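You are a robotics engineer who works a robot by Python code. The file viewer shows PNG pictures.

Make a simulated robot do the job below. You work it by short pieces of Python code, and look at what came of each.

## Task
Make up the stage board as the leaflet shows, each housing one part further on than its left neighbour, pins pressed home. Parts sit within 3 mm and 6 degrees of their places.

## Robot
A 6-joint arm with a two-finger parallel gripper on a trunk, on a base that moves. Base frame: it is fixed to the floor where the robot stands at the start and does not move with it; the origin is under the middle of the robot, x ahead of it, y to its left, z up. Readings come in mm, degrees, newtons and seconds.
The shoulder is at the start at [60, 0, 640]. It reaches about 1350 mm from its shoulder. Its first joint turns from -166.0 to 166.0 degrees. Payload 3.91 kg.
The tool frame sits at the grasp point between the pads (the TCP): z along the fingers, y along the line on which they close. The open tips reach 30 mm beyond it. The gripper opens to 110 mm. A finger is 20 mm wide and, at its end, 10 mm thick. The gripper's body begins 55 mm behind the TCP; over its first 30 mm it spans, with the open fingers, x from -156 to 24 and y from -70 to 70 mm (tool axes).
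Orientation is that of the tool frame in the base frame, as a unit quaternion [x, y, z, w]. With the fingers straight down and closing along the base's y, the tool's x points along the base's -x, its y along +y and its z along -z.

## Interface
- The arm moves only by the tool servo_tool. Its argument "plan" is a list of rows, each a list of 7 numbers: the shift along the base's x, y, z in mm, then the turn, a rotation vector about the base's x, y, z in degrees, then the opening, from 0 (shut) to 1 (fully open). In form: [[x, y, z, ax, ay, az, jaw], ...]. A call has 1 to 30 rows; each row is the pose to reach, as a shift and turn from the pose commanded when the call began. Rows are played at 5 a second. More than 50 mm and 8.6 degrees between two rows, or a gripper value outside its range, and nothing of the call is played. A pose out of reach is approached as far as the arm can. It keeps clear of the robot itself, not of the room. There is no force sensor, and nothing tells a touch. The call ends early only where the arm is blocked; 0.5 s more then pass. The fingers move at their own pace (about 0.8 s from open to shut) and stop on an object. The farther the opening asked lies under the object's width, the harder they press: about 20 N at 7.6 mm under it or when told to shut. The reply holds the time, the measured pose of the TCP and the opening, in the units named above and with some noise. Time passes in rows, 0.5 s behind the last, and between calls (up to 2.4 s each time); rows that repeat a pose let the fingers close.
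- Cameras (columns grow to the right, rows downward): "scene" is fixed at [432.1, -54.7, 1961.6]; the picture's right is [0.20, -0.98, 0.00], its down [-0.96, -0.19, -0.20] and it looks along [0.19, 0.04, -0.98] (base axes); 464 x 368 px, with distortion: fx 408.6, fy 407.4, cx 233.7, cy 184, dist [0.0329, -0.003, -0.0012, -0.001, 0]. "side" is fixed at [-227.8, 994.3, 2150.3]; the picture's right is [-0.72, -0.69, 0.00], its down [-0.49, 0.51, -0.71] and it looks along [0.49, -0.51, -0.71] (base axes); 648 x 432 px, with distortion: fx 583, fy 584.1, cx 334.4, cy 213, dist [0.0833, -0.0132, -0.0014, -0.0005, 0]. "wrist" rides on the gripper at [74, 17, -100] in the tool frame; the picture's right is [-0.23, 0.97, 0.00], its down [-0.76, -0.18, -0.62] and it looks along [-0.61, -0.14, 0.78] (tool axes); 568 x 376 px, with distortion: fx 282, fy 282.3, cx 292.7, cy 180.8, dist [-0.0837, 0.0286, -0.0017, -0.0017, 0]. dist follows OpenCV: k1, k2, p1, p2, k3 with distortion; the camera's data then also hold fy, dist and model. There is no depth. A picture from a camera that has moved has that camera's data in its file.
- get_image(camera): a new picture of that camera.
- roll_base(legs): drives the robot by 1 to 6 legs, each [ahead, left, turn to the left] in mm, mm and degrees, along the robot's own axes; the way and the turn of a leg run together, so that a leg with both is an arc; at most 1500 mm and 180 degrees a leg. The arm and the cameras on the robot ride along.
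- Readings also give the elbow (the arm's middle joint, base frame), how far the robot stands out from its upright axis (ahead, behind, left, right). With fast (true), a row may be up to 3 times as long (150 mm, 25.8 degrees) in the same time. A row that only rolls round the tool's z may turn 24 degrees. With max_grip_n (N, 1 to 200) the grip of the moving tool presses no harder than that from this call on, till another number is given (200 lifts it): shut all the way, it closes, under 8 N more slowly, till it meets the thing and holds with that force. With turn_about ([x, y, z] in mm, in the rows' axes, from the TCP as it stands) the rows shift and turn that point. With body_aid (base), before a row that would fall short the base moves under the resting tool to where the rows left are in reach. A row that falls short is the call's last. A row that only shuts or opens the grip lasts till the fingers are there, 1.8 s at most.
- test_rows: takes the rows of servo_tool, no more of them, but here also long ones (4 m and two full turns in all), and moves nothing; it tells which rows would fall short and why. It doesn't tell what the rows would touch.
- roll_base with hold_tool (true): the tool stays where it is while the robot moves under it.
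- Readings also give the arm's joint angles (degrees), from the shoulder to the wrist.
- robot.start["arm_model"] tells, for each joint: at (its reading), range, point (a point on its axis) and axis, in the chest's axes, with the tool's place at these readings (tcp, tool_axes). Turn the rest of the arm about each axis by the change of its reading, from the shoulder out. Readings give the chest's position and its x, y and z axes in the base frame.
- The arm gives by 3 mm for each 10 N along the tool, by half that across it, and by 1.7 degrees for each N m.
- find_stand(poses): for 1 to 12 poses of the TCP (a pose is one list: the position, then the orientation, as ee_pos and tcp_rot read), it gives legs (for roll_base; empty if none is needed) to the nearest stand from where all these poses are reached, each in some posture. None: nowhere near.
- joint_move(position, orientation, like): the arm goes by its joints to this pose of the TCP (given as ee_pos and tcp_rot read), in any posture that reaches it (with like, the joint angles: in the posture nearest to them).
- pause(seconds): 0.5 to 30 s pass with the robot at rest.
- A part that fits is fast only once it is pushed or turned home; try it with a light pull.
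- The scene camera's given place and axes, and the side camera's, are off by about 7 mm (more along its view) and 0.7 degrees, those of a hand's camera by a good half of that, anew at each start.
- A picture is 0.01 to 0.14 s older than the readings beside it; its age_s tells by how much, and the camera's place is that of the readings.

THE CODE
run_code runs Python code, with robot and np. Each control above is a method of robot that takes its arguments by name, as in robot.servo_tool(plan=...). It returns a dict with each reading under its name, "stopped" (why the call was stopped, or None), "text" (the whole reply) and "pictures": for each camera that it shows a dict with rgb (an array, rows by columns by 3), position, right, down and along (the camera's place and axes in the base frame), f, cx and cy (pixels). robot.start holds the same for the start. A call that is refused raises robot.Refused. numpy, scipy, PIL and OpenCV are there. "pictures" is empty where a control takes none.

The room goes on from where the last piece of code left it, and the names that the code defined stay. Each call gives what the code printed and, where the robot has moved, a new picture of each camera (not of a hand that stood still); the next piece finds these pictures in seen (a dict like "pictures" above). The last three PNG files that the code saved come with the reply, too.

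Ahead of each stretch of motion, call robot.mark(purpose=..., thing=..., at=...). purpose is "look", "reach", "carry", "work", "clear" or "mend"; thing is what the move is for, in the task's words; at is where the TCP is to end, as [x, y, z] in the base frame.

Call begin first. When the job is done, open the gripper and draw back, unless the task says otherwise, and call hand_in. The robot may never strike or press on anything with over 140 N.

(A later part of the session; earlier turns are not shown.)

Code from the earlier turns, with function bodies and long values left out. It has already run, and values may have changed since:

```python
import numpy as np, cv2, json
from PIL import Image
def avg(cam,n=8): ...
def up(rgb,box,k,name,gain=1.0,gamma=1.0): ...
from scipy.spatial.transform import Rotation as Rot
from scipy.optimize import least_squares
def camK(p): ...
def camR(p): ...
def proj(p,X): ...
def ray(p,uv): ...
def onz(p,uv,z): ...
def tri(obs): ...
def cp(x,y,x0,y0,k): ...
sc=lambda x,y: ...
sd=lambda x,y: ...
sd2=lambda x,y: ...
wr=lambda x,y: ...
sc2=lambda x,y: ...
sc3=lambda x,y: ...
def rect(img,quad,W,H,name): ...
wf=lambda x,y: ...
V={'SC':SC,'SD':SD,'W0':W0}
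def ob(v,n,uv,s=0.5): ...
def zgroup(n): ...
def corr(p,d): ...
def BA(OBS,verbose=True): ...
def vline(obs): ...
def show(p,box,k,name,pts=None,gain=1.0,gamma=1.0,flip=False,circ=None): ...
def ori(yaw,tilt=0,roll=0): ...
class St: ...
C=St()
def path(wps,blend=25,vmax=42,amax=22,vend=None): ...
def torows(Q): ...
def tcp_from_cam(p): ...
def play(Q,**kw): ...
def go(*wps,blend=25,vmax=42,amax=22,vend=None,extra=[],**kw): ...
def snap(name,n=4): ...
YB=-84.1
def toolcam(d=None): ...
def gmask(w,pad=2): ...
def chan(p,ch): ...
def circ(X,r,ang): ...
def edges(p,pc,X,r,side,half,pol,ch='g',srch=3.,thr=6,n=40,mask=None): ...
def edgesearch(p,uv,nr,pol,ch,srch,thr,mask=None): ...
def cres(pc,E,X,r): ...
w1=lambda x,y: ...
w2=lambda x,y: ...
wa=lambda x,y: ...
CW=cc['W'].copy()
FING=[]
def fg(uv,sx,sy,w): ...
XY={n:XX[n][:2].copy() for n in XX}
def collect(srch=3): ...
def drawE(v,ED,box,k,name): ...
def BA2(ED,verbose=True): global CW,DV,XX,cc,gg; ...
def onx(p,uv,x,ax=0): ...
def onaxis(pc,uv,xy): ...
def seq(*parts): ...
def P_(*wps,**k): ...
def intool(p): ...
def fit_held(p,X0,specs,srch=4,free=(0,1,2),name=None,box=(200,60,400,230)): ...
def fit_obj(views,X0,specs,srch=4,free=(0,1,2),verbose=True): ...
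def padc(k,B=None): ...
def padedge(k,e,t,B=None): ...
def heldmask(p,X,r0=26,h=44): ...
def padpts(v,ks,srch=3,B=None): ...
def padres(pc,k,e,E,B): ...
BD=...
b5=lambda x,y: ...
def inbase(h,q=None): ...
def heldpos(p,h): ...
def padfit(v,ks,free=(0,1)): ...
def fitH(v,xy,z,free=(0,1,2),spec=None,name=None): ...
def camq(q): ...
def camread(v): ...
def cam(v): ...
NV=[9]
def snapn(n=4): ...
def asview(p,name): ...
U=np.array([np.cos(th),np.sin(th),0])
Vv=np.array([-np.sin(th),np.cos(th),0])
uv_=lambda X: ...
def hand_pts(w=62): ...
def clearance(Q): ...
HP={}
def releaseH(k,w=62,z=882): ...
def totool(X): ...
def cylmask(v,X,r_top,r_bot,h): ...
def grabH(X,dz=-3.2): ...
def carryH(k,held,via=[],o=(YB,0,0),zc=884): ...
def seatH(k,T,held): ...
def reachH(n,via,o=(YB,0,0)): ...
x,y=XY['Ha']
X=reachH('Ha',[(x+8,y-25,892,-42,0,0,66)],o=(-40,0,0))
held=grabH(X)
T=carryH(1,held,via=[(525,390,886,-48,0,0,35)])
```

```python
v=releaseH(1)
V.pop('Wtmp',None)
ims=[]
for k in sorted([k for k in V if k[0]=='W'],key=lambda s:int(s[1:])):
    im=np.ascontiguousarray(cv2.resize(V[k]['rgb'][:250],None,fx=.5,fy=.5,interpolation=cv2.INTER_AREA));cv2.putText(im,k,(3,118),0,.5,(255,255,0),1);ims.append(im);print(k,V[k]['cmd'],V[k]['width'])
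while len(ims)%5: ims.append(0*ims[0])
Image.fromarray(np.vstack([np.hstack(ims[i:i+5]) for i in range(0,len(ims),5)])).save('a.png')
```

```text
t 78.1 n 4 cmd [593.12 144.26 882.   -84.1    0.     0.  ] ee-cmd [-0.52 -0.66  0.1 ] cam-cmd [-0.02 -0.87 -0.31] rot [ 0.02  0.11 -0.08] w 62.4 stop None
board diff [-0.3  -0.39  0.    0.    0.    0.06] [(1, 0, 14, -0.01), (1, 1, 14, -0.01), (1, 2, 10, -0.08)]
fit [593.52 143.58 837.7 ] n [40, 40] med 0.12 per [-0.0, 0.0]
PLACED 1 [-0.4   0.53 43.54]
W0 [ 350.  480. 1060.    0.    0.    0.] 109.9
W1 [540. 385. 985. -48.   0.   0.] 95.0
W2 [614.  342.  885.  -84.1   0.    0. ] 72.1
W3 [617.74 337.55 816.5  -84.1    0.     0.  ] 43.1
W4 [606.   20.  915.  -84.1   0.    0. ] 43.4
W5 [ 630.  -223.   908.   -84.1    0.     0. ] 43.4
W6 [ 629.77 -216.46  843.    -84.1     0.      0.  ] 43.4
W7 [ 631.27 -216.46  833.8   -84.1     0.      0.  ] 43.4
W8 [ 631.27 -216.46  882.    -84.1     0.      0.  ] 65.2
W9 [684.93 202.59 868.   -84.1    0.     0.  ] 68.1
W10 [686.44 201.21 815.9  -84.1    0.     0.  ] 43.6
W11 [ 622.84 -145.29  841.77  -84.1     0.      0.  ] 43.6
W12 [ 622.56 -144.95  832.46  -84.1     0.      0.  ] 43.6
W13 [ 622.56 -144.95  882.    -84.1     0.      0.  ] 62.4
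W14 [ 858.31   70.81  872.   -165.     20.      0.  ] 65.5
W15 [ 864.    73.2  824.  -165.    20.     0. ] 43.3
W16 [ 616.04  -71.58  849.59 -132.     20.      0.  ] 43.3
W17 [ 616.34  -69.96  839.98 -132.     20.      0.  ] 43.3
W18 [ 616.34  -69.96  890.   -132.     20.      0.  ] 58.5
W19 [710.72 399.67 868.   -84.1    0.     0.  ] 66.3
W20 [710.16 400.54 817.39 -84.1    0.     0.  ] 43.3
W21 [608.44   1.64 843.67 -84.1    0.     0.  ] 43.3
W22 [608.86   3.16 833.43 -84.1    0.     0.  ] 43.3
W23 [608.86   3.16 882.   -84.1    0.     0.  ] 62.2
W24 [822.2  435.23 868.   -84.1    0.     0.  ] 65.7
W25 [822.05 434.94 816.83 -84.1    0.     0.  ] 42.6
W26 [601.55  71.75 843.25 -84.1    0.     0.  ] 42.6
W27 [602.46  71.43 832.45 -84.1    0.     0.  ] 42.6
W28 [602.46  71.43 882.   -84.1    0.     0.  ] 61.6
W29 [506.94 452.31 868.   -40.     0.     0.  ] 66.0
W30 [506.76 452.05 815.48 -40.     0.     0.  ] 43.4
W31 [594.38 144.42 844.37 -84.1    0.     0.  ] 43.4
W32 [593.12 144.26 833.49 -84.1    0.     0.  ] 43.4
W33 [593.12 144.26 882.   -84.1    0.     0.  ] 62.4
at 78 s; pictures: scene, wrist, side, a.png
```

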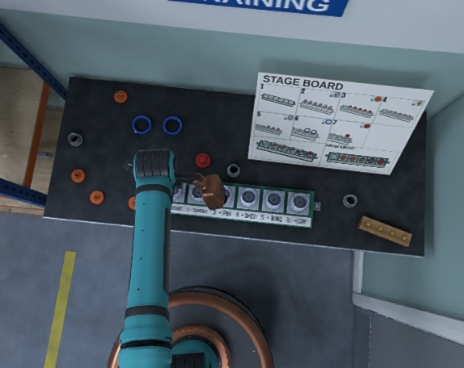

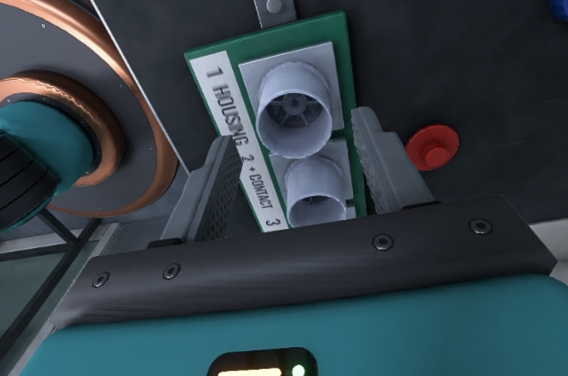

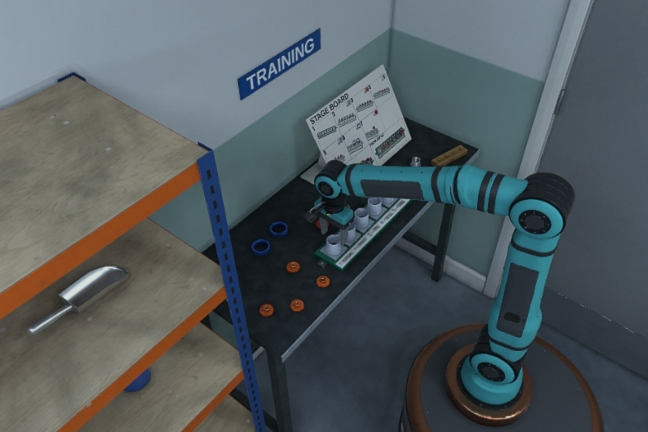

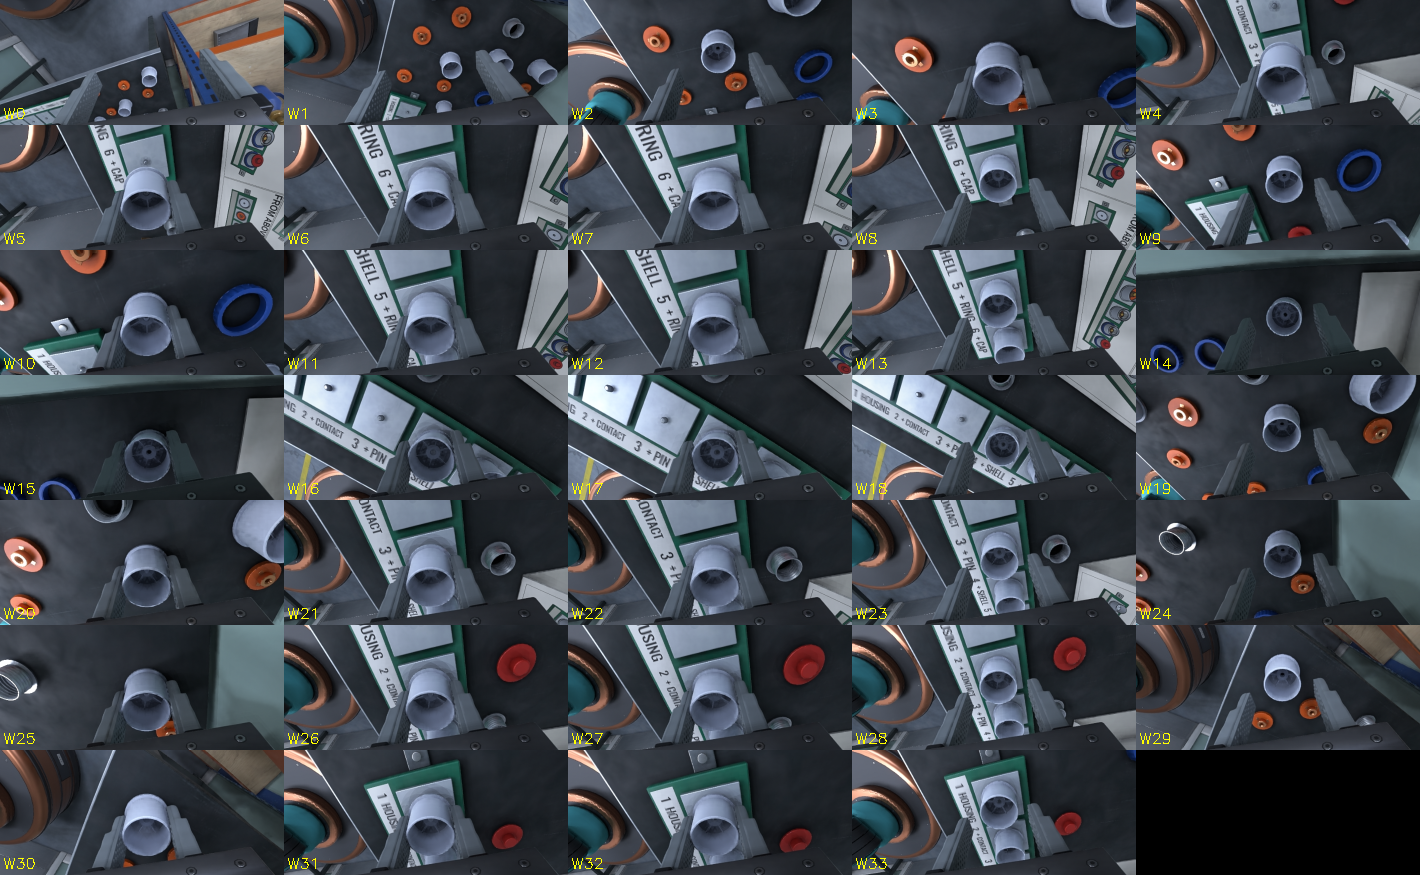

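```python
im=show(V['W13'],(430,0,568,230),6,None);Image.fromarray(np.ascontiguousarray(np.rot90(im))).save('a.png')
t=[show(V['W3'],(75,60,175,155),7,None),show(V['W20'],(0,60,100,155),7,None)];t2=[show(V['W22'],(385,80,485,175),7,None,gain=1.4),show(V['W27'],(422,30,522,125),7,None,gain=1.4)]
Image.fromarray(np.vstack([np.hstack(t),np.hstack(t2)])).save('b.png')
t=[show(V['W10'],(360,60,500,180),5,None,gain=1.5),show(V['W24'],(10,20,150,140),5,None,gain=1.)];t2=[show(V['W16'],(130,30,270,150),5,None),show(V['W31'],(380,110,520,230),5,None,gain=1.4)]
Image.fromarray(np.vstack([np.hstack(t),np.hstack(t2)])).save('c.png')
```

```text
at 78 s; pictures: a.png, b.png, c.png
```

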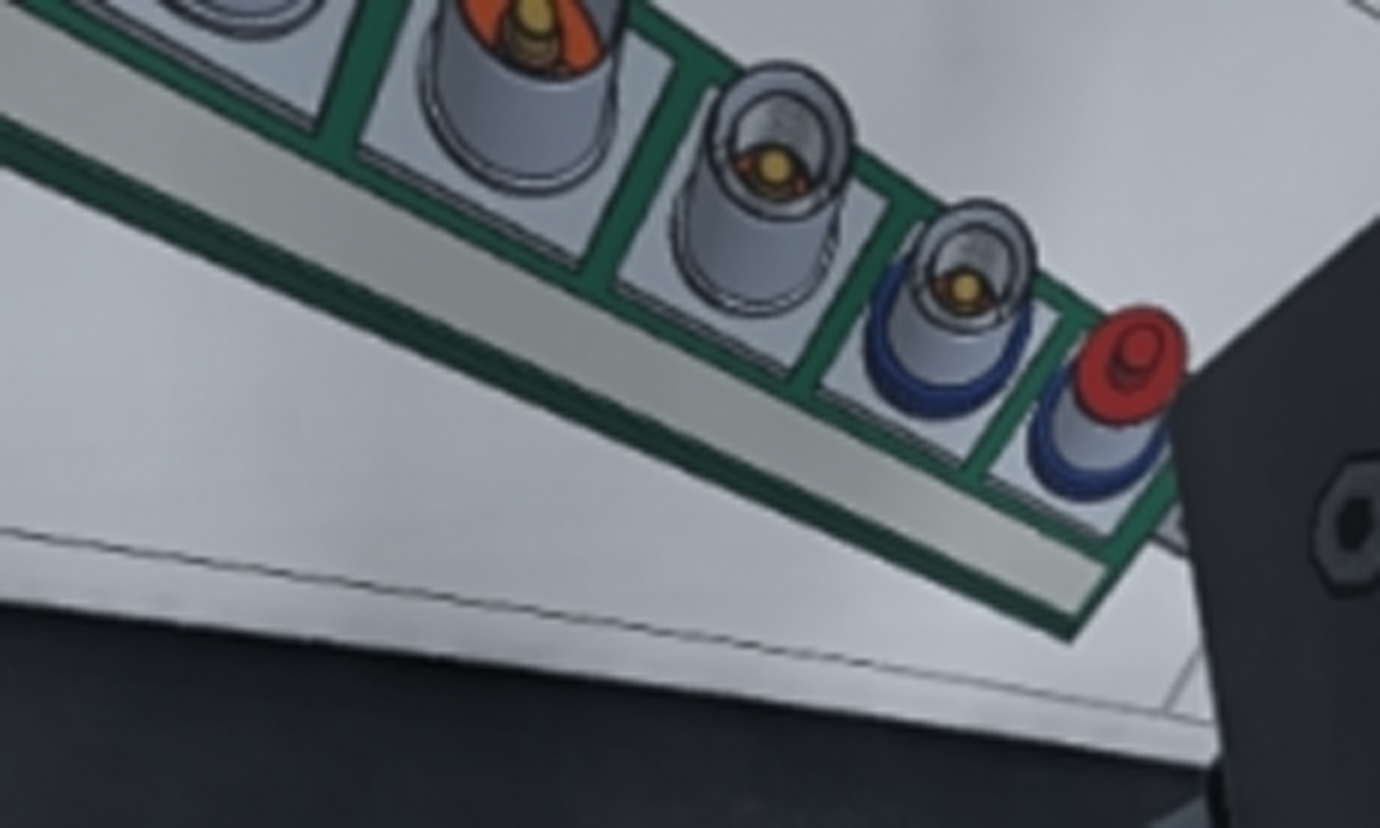

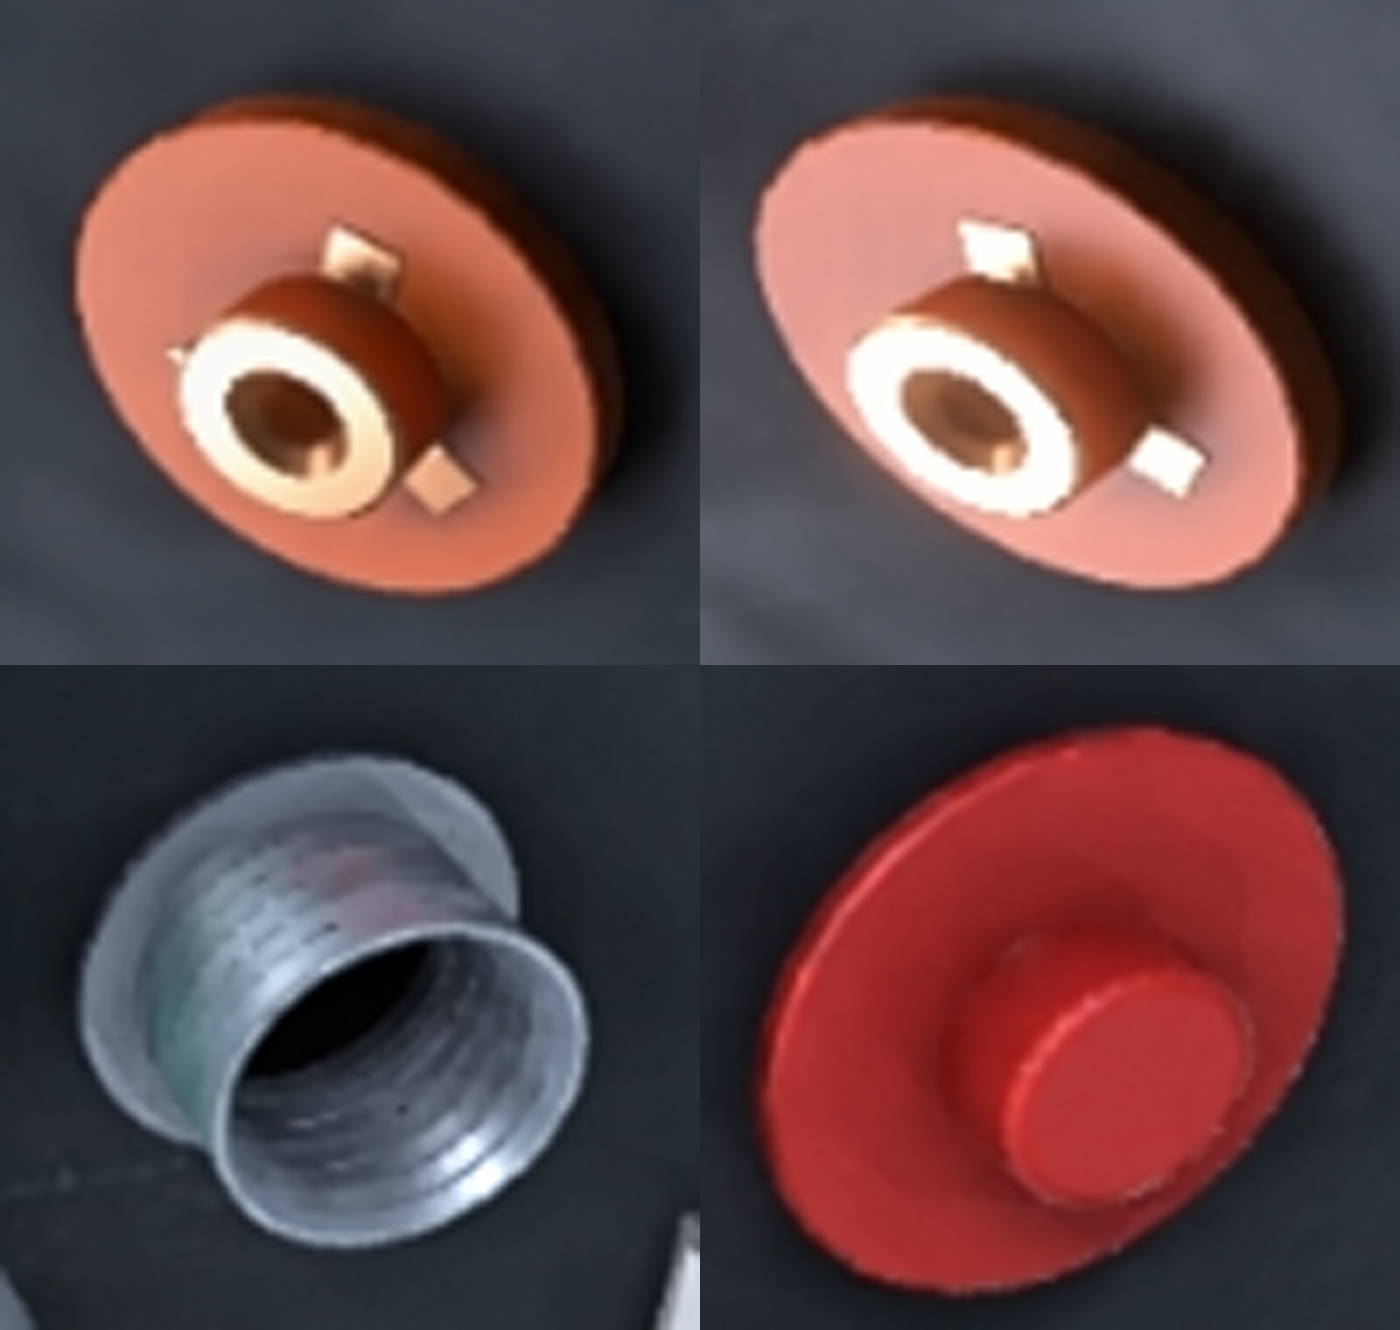

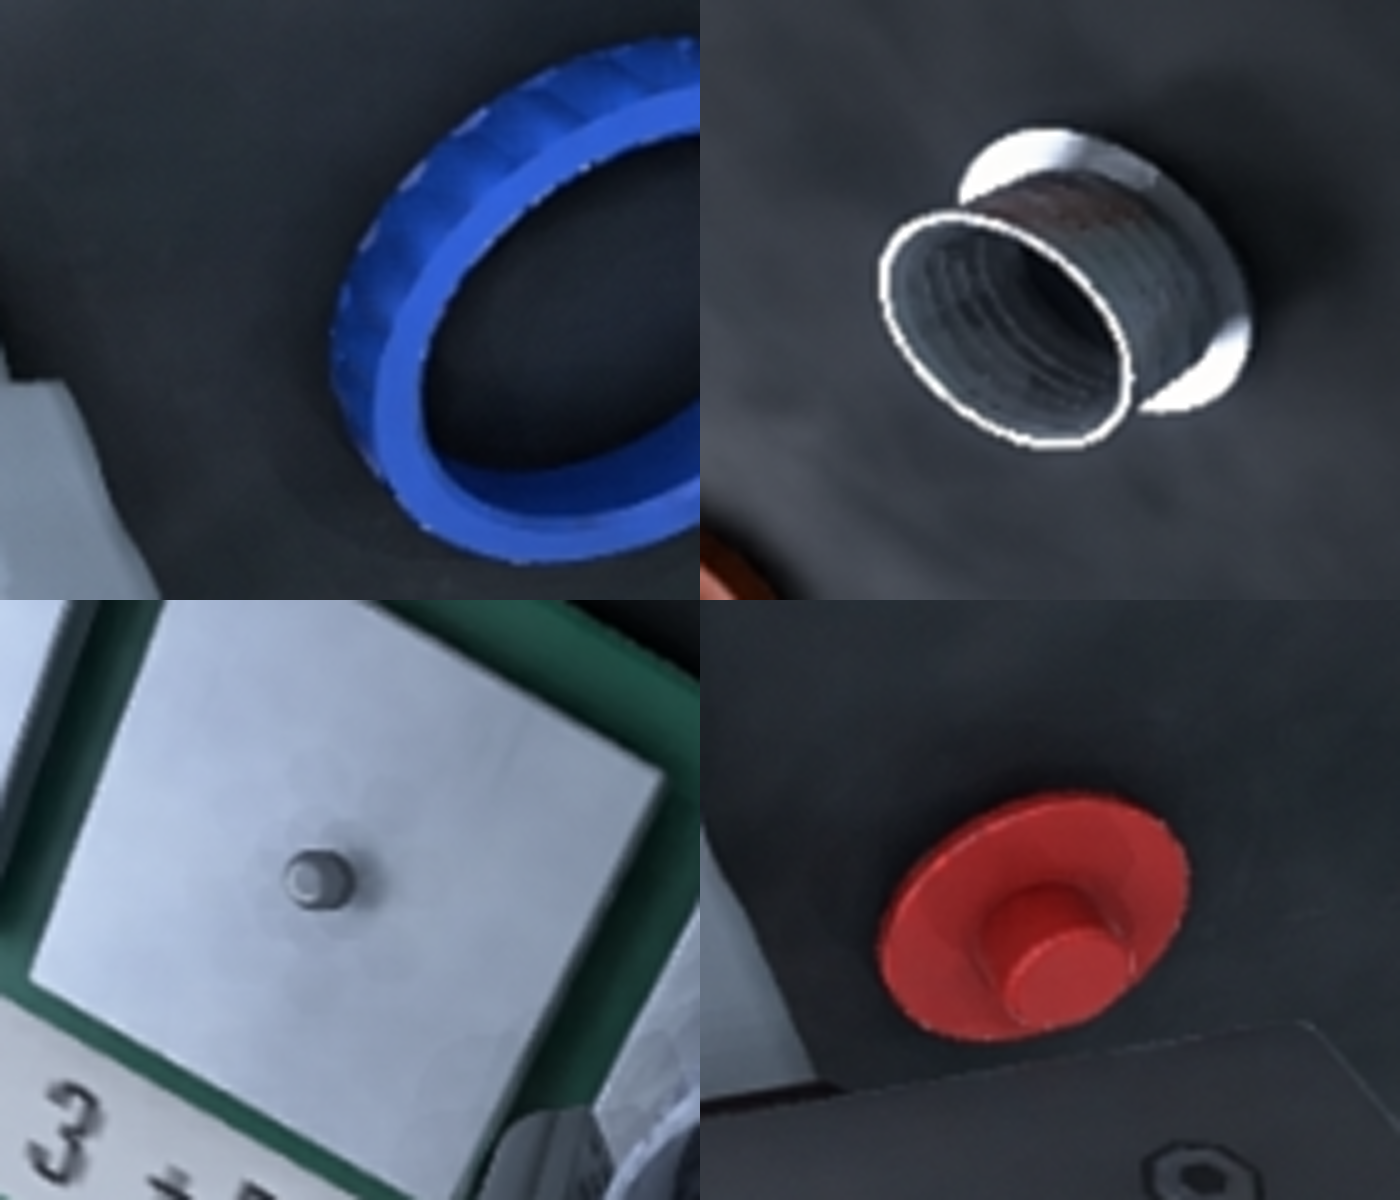

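```python
def chan(p,ch):
    a=p['f32']
    return {'g':lambda:a.mean(2),'r':lambda:a[...,0]-a[...,2]*.5,'b':lambda:a[...,2]-a[...,0]*.7,'R':lambda:a[...,0],'G':lambda:a[...,1],'B':lambda:a[...,2],'y':lambda:a[...,0]-a[...,2],'k':lambda:a[...,0]-a[...,1],'Y':lambda:(a[...,0]+a[...,1])/2-a[...,2]}[ch]()
DQ={}
def camd(v,d=None,cw=None):
    d=DQ.get(v,np.zeros(6)) if d is None else d;q=V[v]['cmd'];tc=toolcam(cw)
    R=Rot.from_rotvec(np.radians(d[3:])).as_matrix()@ori(*q[3:6]);p=dict(tc);p['position']=q[:3]+d[:3]+R@tc['position']
    for k in('right','down','along'): p[k]=R@tc[k]
    return p
def reading(v):
    t,Rt=tcp_from_cam(V[v]);q=V[v]['cmd'];return np.r_[t-q[:3],np.degrees(Rot.from_matrix(Rt@ori(*q[3:]).T).as_rotvec())]
for v in V:
    if v[0]=='W': DQ[v]=reading(v)*.7
CT={'Hro':[820.,21.88],'Hri':[820.,20.08],'Qro':[837.4,21.88],'Qri':[837.4,20.08],'Ctop':[783.,19.26],'Cbos':[790.6,7.7],'Chol':[790.6,3.8],
    'Rto':[789.,29.],'Rti':[789.,23.5],'Rbo':[777.,29.],'Sto':[802.8,14.5],'Sfl':[777.5,19.],'Kd':[785.,22.],'Kk':[797.,9.]}
SPEC={'Hro':[(180,75,-1,'g')],'Hri':[(0,55,1,'g')],'Qro':[(180,40,-1,'g')],'Qri':[(0,55,1,'g')],'Ctop':[(180,85,-1,'R'),(0,70,-1,'R')],'Cbos':[(0,80,-1,'G'),(180,70,-1,'G')],'Chol':[(0,90,1,'G')],
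    'Rto':[(180,80,-1,'B')],'Rti':[(0,60,1,'B')],'Rbo':[(0,60,-1,'B')],'Sto':[(180,80,-1,'g')],'Sfl':[(0,80,-1,'g')],'Kd':[(180,80,-1,'k'),(0,80,-1,'k')],'Kk':[]}
VIS={'W0':['Ha','Hb','Ca','Cb','Cc'],'W1':['Hb','He','Ca','Cb','Cc','Cd','Sa'],'W2':['Hb','Cb','Cc','Cd','Ra'],'W3':['Cb','Hd'],'W4':['Sb'],'W8':['Q6'],'W9':['Hc','Cd','Cc','Rb'],'W10':['Rb','Cc'],'W13':['Q5'],'W14':['Hf','Ra','Rb'],'W18':['Q4'],
     'W19':['Hd','Ca','Cb','Ce','He'],'W20':['Ca','Cb','Ce'],'W21':['Sb'],'W22':['Sb'],'W23':['Q3','Sb'],'W24':['He','Ce','Sa'],'W26':['K'],'W27':['K'],'W28':['Q2','K'],'W29':['Ha','Ca','Cb'],'W31':['K'],'W33':['Q1','K']}
PV={'W0':[3,4,5,6],'W1':[1],'W4':[2,3],'W5':[5,6],'W6':[5,6],'W7':[5,6],'W8':[5,6],'W11':[4,5],'W13':[4,5],'W16':[2,3,4],'W17':[2,3,4],'W18':[1,2,3,4],'W21':[2,3],'W22':[2,3],'W23':[2,3],'W26':[1,2],'W27':[1,2],'W28':[1,2],'W31':[1],'W33':[1]}
for k in HP: XY['Q%d'%k]=(padc(k)+HP[k])[:2]
XY['Hf']=np.array([863.5,73.]);XY['K']=np.array([700.9,83.])
def collect3(srch):
    ED=[]
    for v,L in VIS.items():
        pc=camd(v)
        for n in L:
            for t in CT:
                if t[0]!=n[0]: continue
                for side,half,pol,ch in SPEC[t]:
                    sr=srch*(2 if t[0] in 'RSK' else 1) if srch>2 else srch
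                    if t in('Cbos','Chol'): sr=min(sr,2)
                    E=edges(V[v],pc,np.r_[XY[n],CT[t][0]],CT[t][1],side,half,pol,ch,sr,n=20 if CT[t][1]>10 else 8)
                    if len(E)>4: ED.append((v,n,t,E))
    return ED
def BA3(srch,verbose=False,iters=4):
    global CW,BD,cam
    cam0=cam;cam=camd
    try: PE=sum([padpts(v,ks,srch) for v,ks in PV.items()],[])
    finally: cam=cam0
    ED=collect3(srch);wv=sorted({e[0] for e in ED}|{e[0] for e in PE});ts=sorted({e[2] for e in ED});ns=sorted({e[1] for e in ED})
    bl={'W':CW,'fa':[9.6,0.1,0],'B':BD,'off':np.zeros(6),'rb':np.zeros(3),'eb':[0.]}
    for v in wv: bl['d'+v]=DQ[v]
    for t in ts: bl['t'+t]=CT[t]
    for n in ns: bl['p'+n]=XY[n]
    idx={};i=0
    for k,b in bl.items(): idx[k]=slice(i,i+len(b));i+=len(b)
    x=np.concatenate([np.array(b,float) for b in bl.values()]);T=[];g=lambda x,k:x[idx[k]]
    for v,n,t,E in ED: T.append((['W','d'+v,'p'+n,'t'+t],lambda x,v=v,n=n,t=t,E=E:cres(camd(v,g(x,'d'+v),g(x,'W')),E,np.r_[g(x,'p'+n),g(x,'t'+t)[0]],g(x,'t'+t)[1])/.5))
    for v,k,e,E in PE: T.append((['W','d'+v,'B'],lambda x,v=v,k=k,e=e,E=E:padres(camd(v,g(x,'d'+v),g(x,'W')),k,e,E,g(x,'B'))/.7))
    for uv,sx,sy,w in FING: T.append((['W','fa'],lambda x,uv=uv,sx=sx,sy=sy,w=w:(proj(toolcam(g(x,'W')),[sx*g(x,'fa')[0],sy*(w/2+g(x,'fa')[1]),30+g(x,'fa')[2]])[0]-uv)/.5))
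    nr=len(T)
    T.append((['fa'],lambda x:(g(x,'fa')-[9.5,0,0])/[.7,.3,.5]));T.append((['W'],lambda x:g(x,'W')/[2.5,2.5,3.5,.3,.3,.3]));T.append((['off','rb'],lambda x:np.r_[g(x,'off')/[1,1,1,.1,.1,.1],g(x,'rb')/.12]))
    for v in wv:
        rd=reading(v);Rv=ori(*V[v]['cmd'][3:])
        T.append((['d'+v,'off','rb'],lambda x,v=v,rd=rd,Rv=Rv:np.r_[(g(x,'d'+v)-rd-np.r_[0,0,0,Rv@g(x,'rb')])/[.75,.75,.75,.1,.1,.1],(g(x,'d'+v)-g(x,'off'))/[1.1,1.1,1.3,.13,.13,.13]]))
    for t in ts: T.append((['t'+t],lambda x,t=t:(g(x,'t'+t)-CT[t])/[5,2]))
    for a,b,j in[('Hro','Hri',0),('Qro','Qri',0),('Qro','Hro',1),('Qri','Hri',1),('Cbos','Chol',0),('Rto','Rti',0),('Rto','Rbo',1)]:
        if 't'+a in idx and 't'+b in idx: T.append((['t'+a,'t'+b],lambda x,a=a,b=b,j=j:np.array([(g(x,'t'+a)[j]-g(x,'t'+b)[j])/.05])))
    for it in range(iters):
        Hs=np.zeros((len(x),len(x)));gv=np.zeros(len(x));res=[]
        for ti,(ks,f) in enumerate(T):
            r=np.atleast_1d(f(x));cols=np.concatenate([np.arange(idx[k].start,idx[k].stop) for k in ks]);J=np.zeros((len(r),len(cols)))
            for j,c in enumerate(cols):
                y=x.copy();y[c]+=1e-3;J[:,j]=(f(y)-r)/1e-3
            w=1/(1+(r/(1.5 if srch<=2 else 4))**2) if ti<nr else np.ones(len(r))
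            Hs[np.ix_(cols,cols)]+=J.T@(J*w[:,None]);gv[cols]+=J.T@(w*r);res.append(r)
        x-=np.linalg.solve(Hs+1e-4*np.eye(len(x)),gv)
    sd_=np.sqrt(np.diag(np.linalg.inv(Hs+1e-4*np.eye(len(x)))))
    CW=g(x,'W').copy();BD=g(x,'B').copy()
    for v in wv: DQ[v]=g(x,'d'+v).copy()
    for t in ts: CT[t]=list(g(x,'t'+t))
    for n in ns: XY[n]=g(x,'p'+n).copy()
    if verbose:
        for k in idx:
            if k[0]!='d': print(k,g(x,k),'+-',sd_[idx[k]])
        for v in sorted(wv,key=lambda s:int(s[1:])): print(v,DQ[v],reading(v)-DQ[v])
        print([(e[0],e[1],e[2],round(float(np.median(r)*.5),2)) for e,r in zip(ED,res) if abs(np.median(r))*.5>.35])
    return ED
import time;t0=time.time()
CW0=CW.copy();BD0=BD.copy()
BA3(3,iters=2);print(time.time()-t0)
```

```text
19.33215594291687
at 78 s; pictures: none, as the robot has not moved
```

```python
BA3(2.2,iters=2);ED=BA3(1.5,True,iters=3)
t=[show(V[v],b,5,None,np.vstack([e[3] for e in ED if e[0]==v]),gain=1.3) for v,b in[('W3',(55,50,195,170)),('W22',(365,70,505,190)),('W27',(402,20,542,140)),('W9',(380,30,520,150))]]
Image.fromarray(np.vstack([np.hstack(t[:2]),np.hstack(t[2:])])).save('a.png')
```

```text
W [ 0.43  2.14 -1.6   0.32 -0.04 -0.33] +- [0.2  0.33 0.56 0.06 0.06 0.06]
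fa [ 9.71  0.42 -0.24] +- [0.1  0.18 0.44]
B [593.04 143.89   5.85  72.12  30.89 796.69] +- [0.22 0.31 0.04 0.07 0.03 0.58]
off [-0.65 -0.41  0.82 -0.05  0.05 -0.03] +- [0.24 0.24 0.27 0.05 0.05 0.06]
rb [ 0.03 -0.05  0.04] +- [0.05 0.05 0.06]
eb [0.] +- [100.]
tCbos [793.25   7.69] +- [0.58 0.03]
tChol [793.29   4.06] +- [0.58 0.04]
tCtop [785.18  19.1 ] +- [0.58 0.03]
tHri [821.98  19.87] +- [0.6  0.07]
tHro [821.98  21.82] +- [0.6  0.08]
tKd [786.62  22.36] +- [0.79 0.08]
tQri [840.16  19.87] +- [0.69 0.08]
tQro [840.16  21.82] +- [0.68 0.09]
tRbo [778.34  28.15] +- [0.67 0.11]
tRti [789.85  23.08] +- [0.65 0.09]
tRto [789.87  28.17] +- [0.65 0.1 ]
tSfl [781.43  19.26] +- [0.63 0.08]
tSto [803.16  14.92] +- [0.63 0.1 ]
pCa [581.16 431.49] +- [0.26 0.31]
pCb [529.96 360.69] +- [0.25 0.3 ]
pCc [641.5 271.4] +- [0.22 0.31]
pCd [536.6  248.67] +- [0.25 0.33]
pCe [846.38 372.87] +- [0.36 0.39]
pHa [506.16 452.16] +- [0.3  0.34]
pHb [616.99 337.92] +- [0.24 0.32]
pHc [685.15 203.13] +- [0.27 0.34]
pHd [709.97 400.06] +- [0.29 0.34]
pHe [821.65 435.58] +- [0.35 0.38]
pHf [862.64  72.58] +- [0.47 0.47]
pK [700.82  83.6 ] +- [0.36 0.4 ]
pQ1 [592.83 144.54] +- [0.26 0.41]
pQ2 [600.37  71.36] +- [0.24 0.37]
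pQ3 [607.9    1.21] +- [0.23 0.36]
pQ4 [615.1  -70.44] +- [0.26 0.32]
pQ5 [ 622.86 -142.4 ] +- [0.26 0.36]
pQ6 [ 630.75 -214.56] +- [0.28 0.39]
pRa [771.45 287.  ] +- [0.36 0.35]
pRb [788.03 196.26] +- [0.33 0.34]
pSa [686.37 469.06] +- [0.32 0.36]
pSb [690.1  -11.26] +- [0.25 0.33]
W0 [ 0.72  0.39 -0.49 -0.   -0.02  0.02] [ 0.18  1.11  0.19  0.    0.02 -0.02]
W1 [-1.44  0.35  0.79 -0.18  0.08  0.06] [-0.33 -0.24 -1.07  0.03  0.17  0.01]
W2 [-1.12 -0.21  0.01  0.01 -0.01 -0.03] [ 0.75  0.34 -0.59  0.05 -0.07  0.12]
W3 [-0.22 -1.26  1.58 -0.04  0.12  0.02] [ 0.46 -0.61  0.21  0.07  0.02  0.07]
W4 [-0.09  1.55  0.31 -0.12  0.13  0.08] [ 0.92  0.53  0.69 -0.01 -0.03  0.07]
W5 [ 0.43 -1.18 -0.41 -0.07  0.08  0.08] [-0.33  0.28 -0.07  0.06  0.02  0.12]
W6 [-1.36 -0.4   0.74 -0.04  0.11  0.06] [-0.86  0.81 -0.45  0.06  0.01  0.08]
W7 [-0.38 -0.45  1.65 -0.04  0.16  0.02] [ 0.87 -0.88 -0.3   0.03  0.02  0.05]
W8 [ 0.06 -0.11  2.22  0.01 -0.06  0.02] [ 0.01  0.29  0.21  0.09 -0.09  0.04]
W9 [-1.32  0.84  0.86  0.08  0.1   0.  ] [ 0.08  0.06 -0.61  0.13  0.01  0.07]
W10 [-0.88 -0.93 -0.09  0.05 -0.1   0.04] [-0.79 -0.9   0.26  0.1  -0.12  0.1 ]
W11 [ 0.43 -0.64 -0.03  0.07 -0.11  0.01] [ 0.08 -0.8   0.77  0.12 -0.11  0.05]
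W13 [ 0.66 -0.2  -0.33  0.03 -0.02 -0.  ] [-0.9   0.43 -0.56  0.11 -0.03  0.03]
W14 [-1.92 -0.82  0.29 -0.2  -0.1  -0.01] [-0.49  0.24  0.47  0.03 -0.11  0.01]
W16 [-1.1  -1.9   0.16 -0.   -0.02 -0.18] [-0.03  0.84 -0.72 -0.02 -0.13  0.04]
W17 [-0.83 -0.21  1.99 -0.05  0.03 -0.2 ] [ 0.18  0.29 -0.26 -0.05 -0.09 -0.01]
W18 [-0.81 -0.35 -0.44 -0.07  0.09 -0.18] [ 0.55 -0.02 -0.    0.05 -0.05  0.  ]
W19 [ 0.17 -1.9  -1.3  -0.22  0.19  0.02] [-0.29  0.51  0.03  0.07 -0.02 -0.02]
W20 [-0.35  0.61  0.31 -0.21  0.08 -0.04] [-0.12 -0.13  0.28 -0.09 -0.13  0.05]
W21 [-1.27 -2.19  1.57 -0.12  0.04 -0.04] [-0.04 -0.05 -0.52  0.03  0.01  0.06]
W22 [-1.02 -1.35  2.11 -0.29 -0.03 -0.04] [ 0.03 -1.22 -0.46 -0.09 -0.06  0.04]
W23 [-1.69 -1.2   0.29  0.05  0.04 -0.06] [-1.73 -0.06  0.84  0.09  0.01  0.01]
W24 [-0.35 -0.06  0.08  0.01  0.11 -0.08] [-0.8   0.41  0.07  0.11  0.01  0.05]
W26 [-2.26  0.32  2.38 -0.05  0.14 -0.07] [ 0.97 -0.09  0.23  0.   -0.05  0.  ]
W27 [-2.02 -0.61  3.04 -0.14  0.06 -0.04] [ 0.2  -1.03  0.68 -0.07 -0.11  0.01]
W28 [-1.52  0.41  2.31 -0.09  0.1  -0.09] [ 0.36 -0.03  1.01  0.01 -0.03  0.02]
W29 [ 0.12 -0.52  2.63  0.03  0.1  -0.03] [ 0.33  1.44 -0.46  0.13 -0.02  0.09]
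W31 [ 0.53 -0.36  2.34  0.05  0.13 -0.11] [-0.35 -0.92  1.39  0.05 -0.02  0.  ]
W33 [-0.75 -0.04  0.46 -0.02  0.09 -0.07] [ 0.73 -0.83 -0.77  0.04  0.02 -0.01]
[('W0', 'Cb', 'Chol', -0.46), ('W1', 'Cb', 'Cbos', 0.38), ('W1', 'Cb', 'Chol', -0.63), ('W1', 'Cc', 'Chol', -0.4), ('W1', 'Cd', 'Cbos', 0.45), ('W2', 'Cb', 'Cbos', -0.41), ('W3', 'Cb', 'Chol', 0.38), ('W19', 'Cb', 'Cbos', 0.61), ('W19', 'Ce', 'Cbos', 0.53), ('W20', 'Ce', 'Cbos', 0.83), ('W20', 'Ce', 'Cbos', 0.38), ('W29', 'Cb', 'Cbos', 0.41), ('W31', 'K', 'Kd', 0.54)]
at 78 s; pictures: a.png
```

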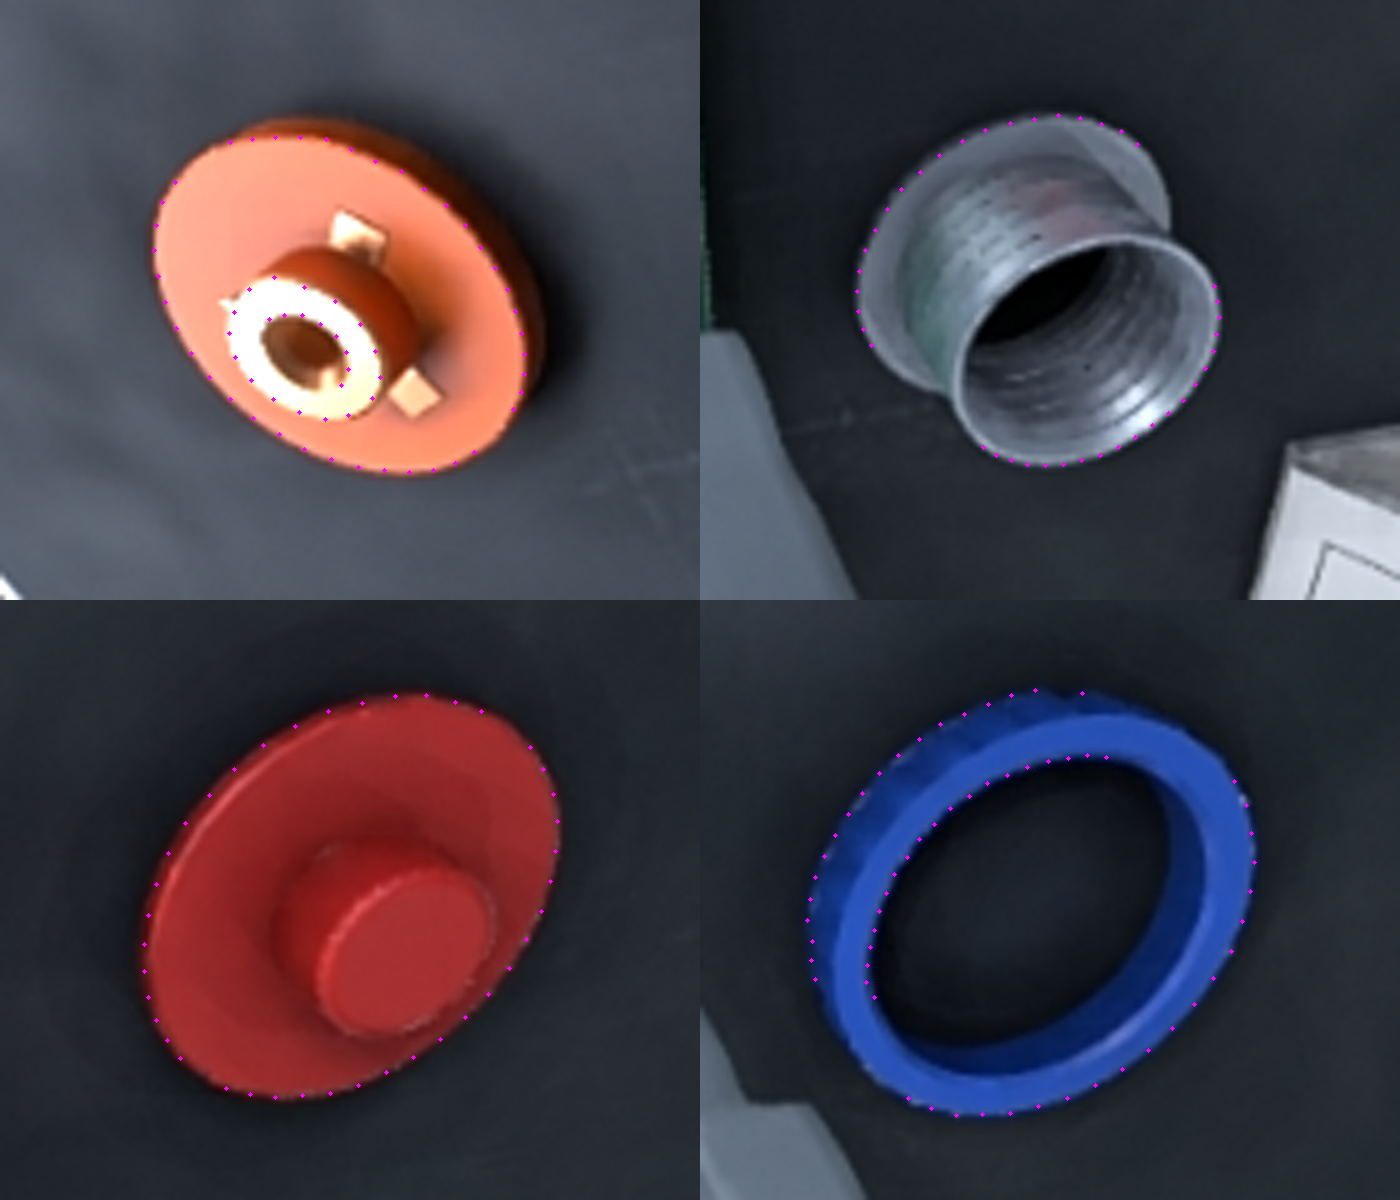

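```python
HS=[(0,21.82,180,75,-1,'g'),(0,19.87,0,55,1,'g')];HS2=HS
for v in('W3','W10','W20','W25','W30'): fit_held(V[v],[0,0,3],HS)
x,y=XY['Ce']
for o in[(-84,0,0),(-84,0,4),(-84,0,-4),(-100,6,0),(-120,8,0),(-130,8,0),(-135,10,0),(-140,12,0),(-150,14,0),(-120,6,3),(-120,6,-3)]:
    P=np.r_[x,y,818]+hand_pts(28)@ori(*o).T;print(o,clearance([np.r_[x,y,818,o,28]])['wall'],np.round(938-(P@U)[[0,1,2,3,4,5,6,7]].max()),np.round(938-(P@U)[16:22].max()),np.round(P[8:16,2].min()))
```

```text
fit [ 2.27 -0.04  4.89] n [31, 36] med 0.12 per [-0.02, 0.0]
fit [2.71 0.05 6.39] n [33, 36] med 0.12 per [0.0, -0.0]
fit [-0.65 -0.02  4.65] n [34, 36] med 0.13 per [0.01, 0.02]
fit [ 0.67 -0.03  4.73] n [33, 36] med 0.12 per [0.0, 0.01]
fit [-0.32 -0.03  3.55] n [34, 36] med 0.12 per [-0.0, 0.0]
(-84, 0, 0) 2 3.0 24.0 873.0
(-84, 0, 4) 7 7.0 32.0 868.0
(-84, 0, -4) -12 -4.0 16.0 870.0
(-100, 6, 0) 0 0.0 3.0 856.0
(-120, 8, 0) -14 4.0 -14.0 851.0
(-130, 8, 0) -20 9.0 -20.0 851.0
(-135, 10, 0) -19 13.0 -19.0 845.0
(-140, 12, 0) -17 18.0 -17.0 839.0
(-150, 14, 0) -13 27.0 -13.0 834.0
(-120, 6, 3) -12 6.0 -12.0 853.0
(-120, 6, -3) -21 1.0 -21.0 854.0
at 78 s; pictures: none, as the robot has not moved
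```

```python
OFF=np.array([-.65,-.4,.85])   # mean of actual minus commanded
CS=[(0,19.1,180,85,-1,'R'),(0,19.1,0,70,-1,'R'),(8.07,7.69,0,80,-1,'G'),(8.07,7.69,180,70,-1,'G')]
def fitX(v,X0,spec,free=(0,1,2),name=None,srch=4,k=8,half=(70,60)):
    X,E=fit_obj([(V[v],cam(v))],X0,spec,srch,free)
    if name:
        uv=proj(cam(v),X)[0];x0=int(np.clip(uv[0]-half[0],0,568-2*half[0]));y0=int(np.clip(uv[1]-half[1],0,376-2*half[1]))
        show(V[v],(x0,y0,x0+2*half[0],y0+2*half[1]),k,name,np.vstack([e[3] for e in E]),gamma=.85)
    return X
def reachC(n,via,o=(YB,0,0),dz=3):
    X=np.r_[XY[n],785.2]-OFF;R=ori(*o);T=X+[0,0,2.4]-30*R[:,2]
    robot.mark(purpose='reach',thing='contact',at=[round(a) for a in T])
    Q=path([*via,(T[0],T[1],T[2]+40,*o,30),(T[0],T[1],T[2]+dz,*o,28)],blend=30,vend=10);print(clearance(Q));play(Q)
    v=snapn();Y=fitX(v,X,CS,name='a.png');print('seen-map',Y-X);return X+.6*(Y-X)
X=reachC('Cd',[(560,205,878,YB,0,0,40)])
```

```text
{'wall': 282, 'rack': 214, 'rwall': 597, 'leaf': 157}
t 80.3 n 7 cmd [537.25 249.07 819.75 -84.1    0.     0.  ] ee-cmd [-2.15  1.53  1.65] cam-cmd [-2.19  1.16  1.81] rot [-0.03  0.13 -0.15] w 28.5 stop None
fit [537.82 247.12 783.41] n [20, 30, 40, 21] med 0.34 per [0.32, -0.09, 0.21, -0.13]
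seen-map [ 0.57 -1.94 -0.94]
at 80 s; pictures: scene, wrist, side, a.png
```

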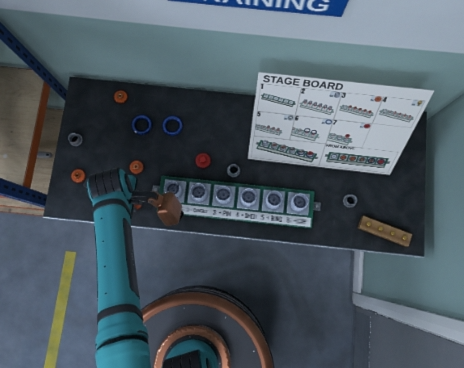

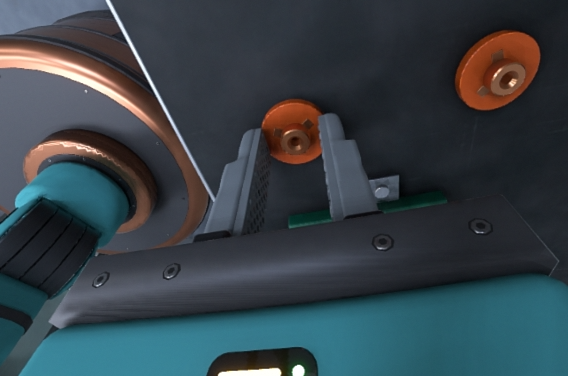

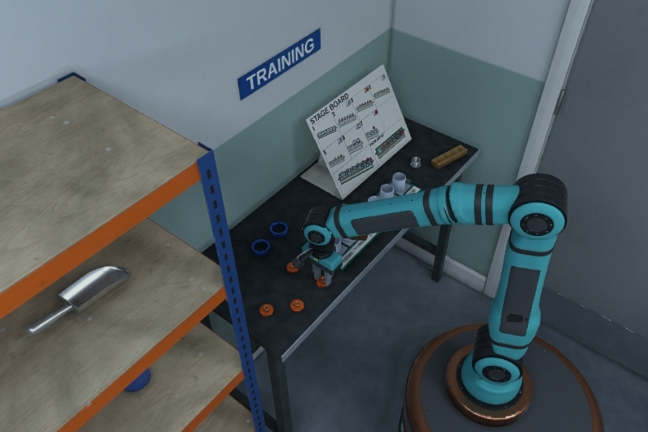

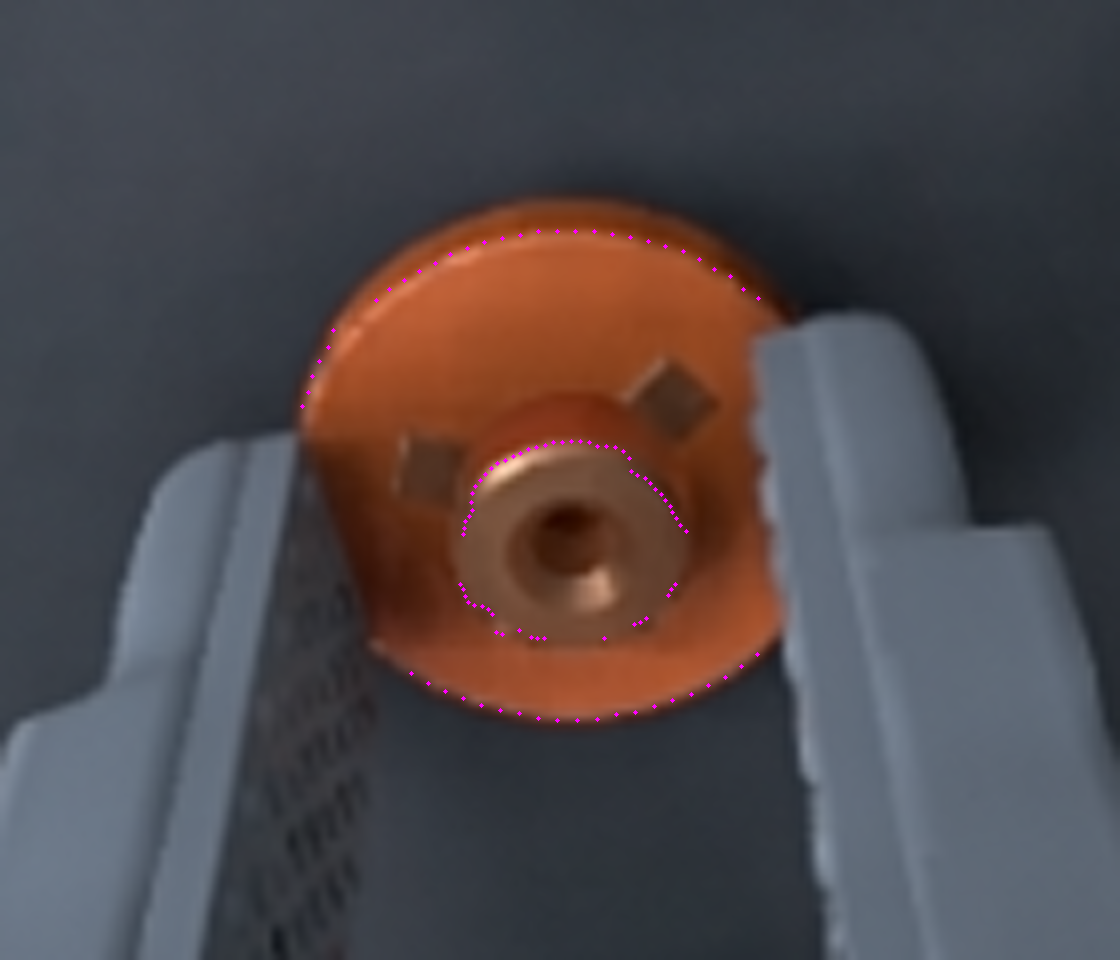

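```python
_chan=chan
def chan(p,ch):
    if ch=='n':
        a=p['f32'];return 200*(a[...,0]-a[...,1])/(a[...,0]+a[...,1]+10)
    return _chan(p,ch)
CS=[(0,19.1,180,85,-1,'R'),(0,19.1,0,70,-1,'R'),(8.07,7.69,0,60,1,'n'),(8.07,7.69,180,80,1,'n')]
def locate(v,objs,pads=[],verbose=True):
    """actual minus commanded pose of view v from mapped things"""
    global cam
    rd=reading(v);d=.65*rd+.35*np.r_[OFF,0,0,0];m=d.copy()
    for sr in(3,1.5):
        pc=camd(v,d);ED=[]
        for n in objs:
            for t in CT:
                if t[0]==n[0] and t not in('Cbos','Chol'):
                    for side,half,pol,ch in SPEC[t]:
                        X=np.r_[XY[n],CT[t][0]];E=edges(V[v],pc,X,CT[t][1],side,half,pol,ch,sr,n=24,mask=V[v].get('mask'))
                        if len(E)>3: ED.append((X,CT[t][1],E))
        DQ[v]=d;c0=cam;cam=camd
        try: PE=padpts(v,pads,sr)
        finally: cam=c0
        def f(d):
            pc=camd(v,d);r=np.concatenate([cres(pc,E,X,rr)/.6 for X,rr,E in ED]+[padres(pc,k,e,E,BD)/.7 for _,k,e,E in PE]+[np.zeros(0)])
            return np.r_[np.sign(r)*np.sqrt(np.log1p(r*r)),(d-m)/[.6,.6,.6,.08,.08,.08]]
        d=least_squares(f,d).x
    DQ[v]=d
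    if verbose: print('locate',v,d,'reading',rd)
    return d
v='W%d'%NV[0];d=locate(v,['Cd','Cc']);Y=fitX(v,np.r_[XY['Cd'],785.2]-d[:3],CS,free=(0,1),name='c.png')
def grabC(Y,X,name='b.png',gap=2.4):
    o=C.q[3:].copy();T=X+.6*(Y-X)+[0,0,gap]-30*ori(*o)[:,2]
    play(seq(P_((*T,*o,26),amax=3),('jaw',7)));v=snapn();return v
X=np.r_[XY['Cd'],785.2]-OFF
v=grabC(Y,X);d=locate(v,['Cc']);Y=fitX(v,np.r_[XY['Cd'],785.2]-d[:3],CS,free=(0,1),name='b.png');held=totool(Y);print(held);print(totool(fitX(v,Y,CS)))
```

```text
locate W34 [-1.31  1.27  1.02 -0.02  0.11 -0.1 ] reading [-2.19  1.16  1.81 -0.03  0.13 -0.15]
fit [537.9  247.63 784.18] n [20, 29, 40, 38] med 0.37 per [0.21, -0.36, 0.43, -0.01]
t 81.3 n 3 cmd [537.64 248.2  816.65 -84.1    0.     0.  ] ee-cmd [-1.04  1.3   1.45] cam-cmd [-0.24  2.2   0.21] rot [ 0.03 -0.07 -0.09] w 14.3 stop None
locate W35 [-0.63  1.37  0.77  0.01 -0.06 -0.05] reading [-0.24  2.2   0.21  0.03 -0.07 -0.09]
fit [537.48 247.87 784.43] n [6, 33, 26, 13] med 0.49 per [0.59, -0.55, 0.15, -0.55]
[ -0.32   0.19 -32.22]
fit [537.32 246.53 781.85] n [6, 30, 26, 13] med 0.22 per [1.22, -0.1, 0.12, -0.1]
[ -1.63   0.49 -34.8 ]
at 81 s; pictures: scene, wrist, side, c.png, b.png
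```

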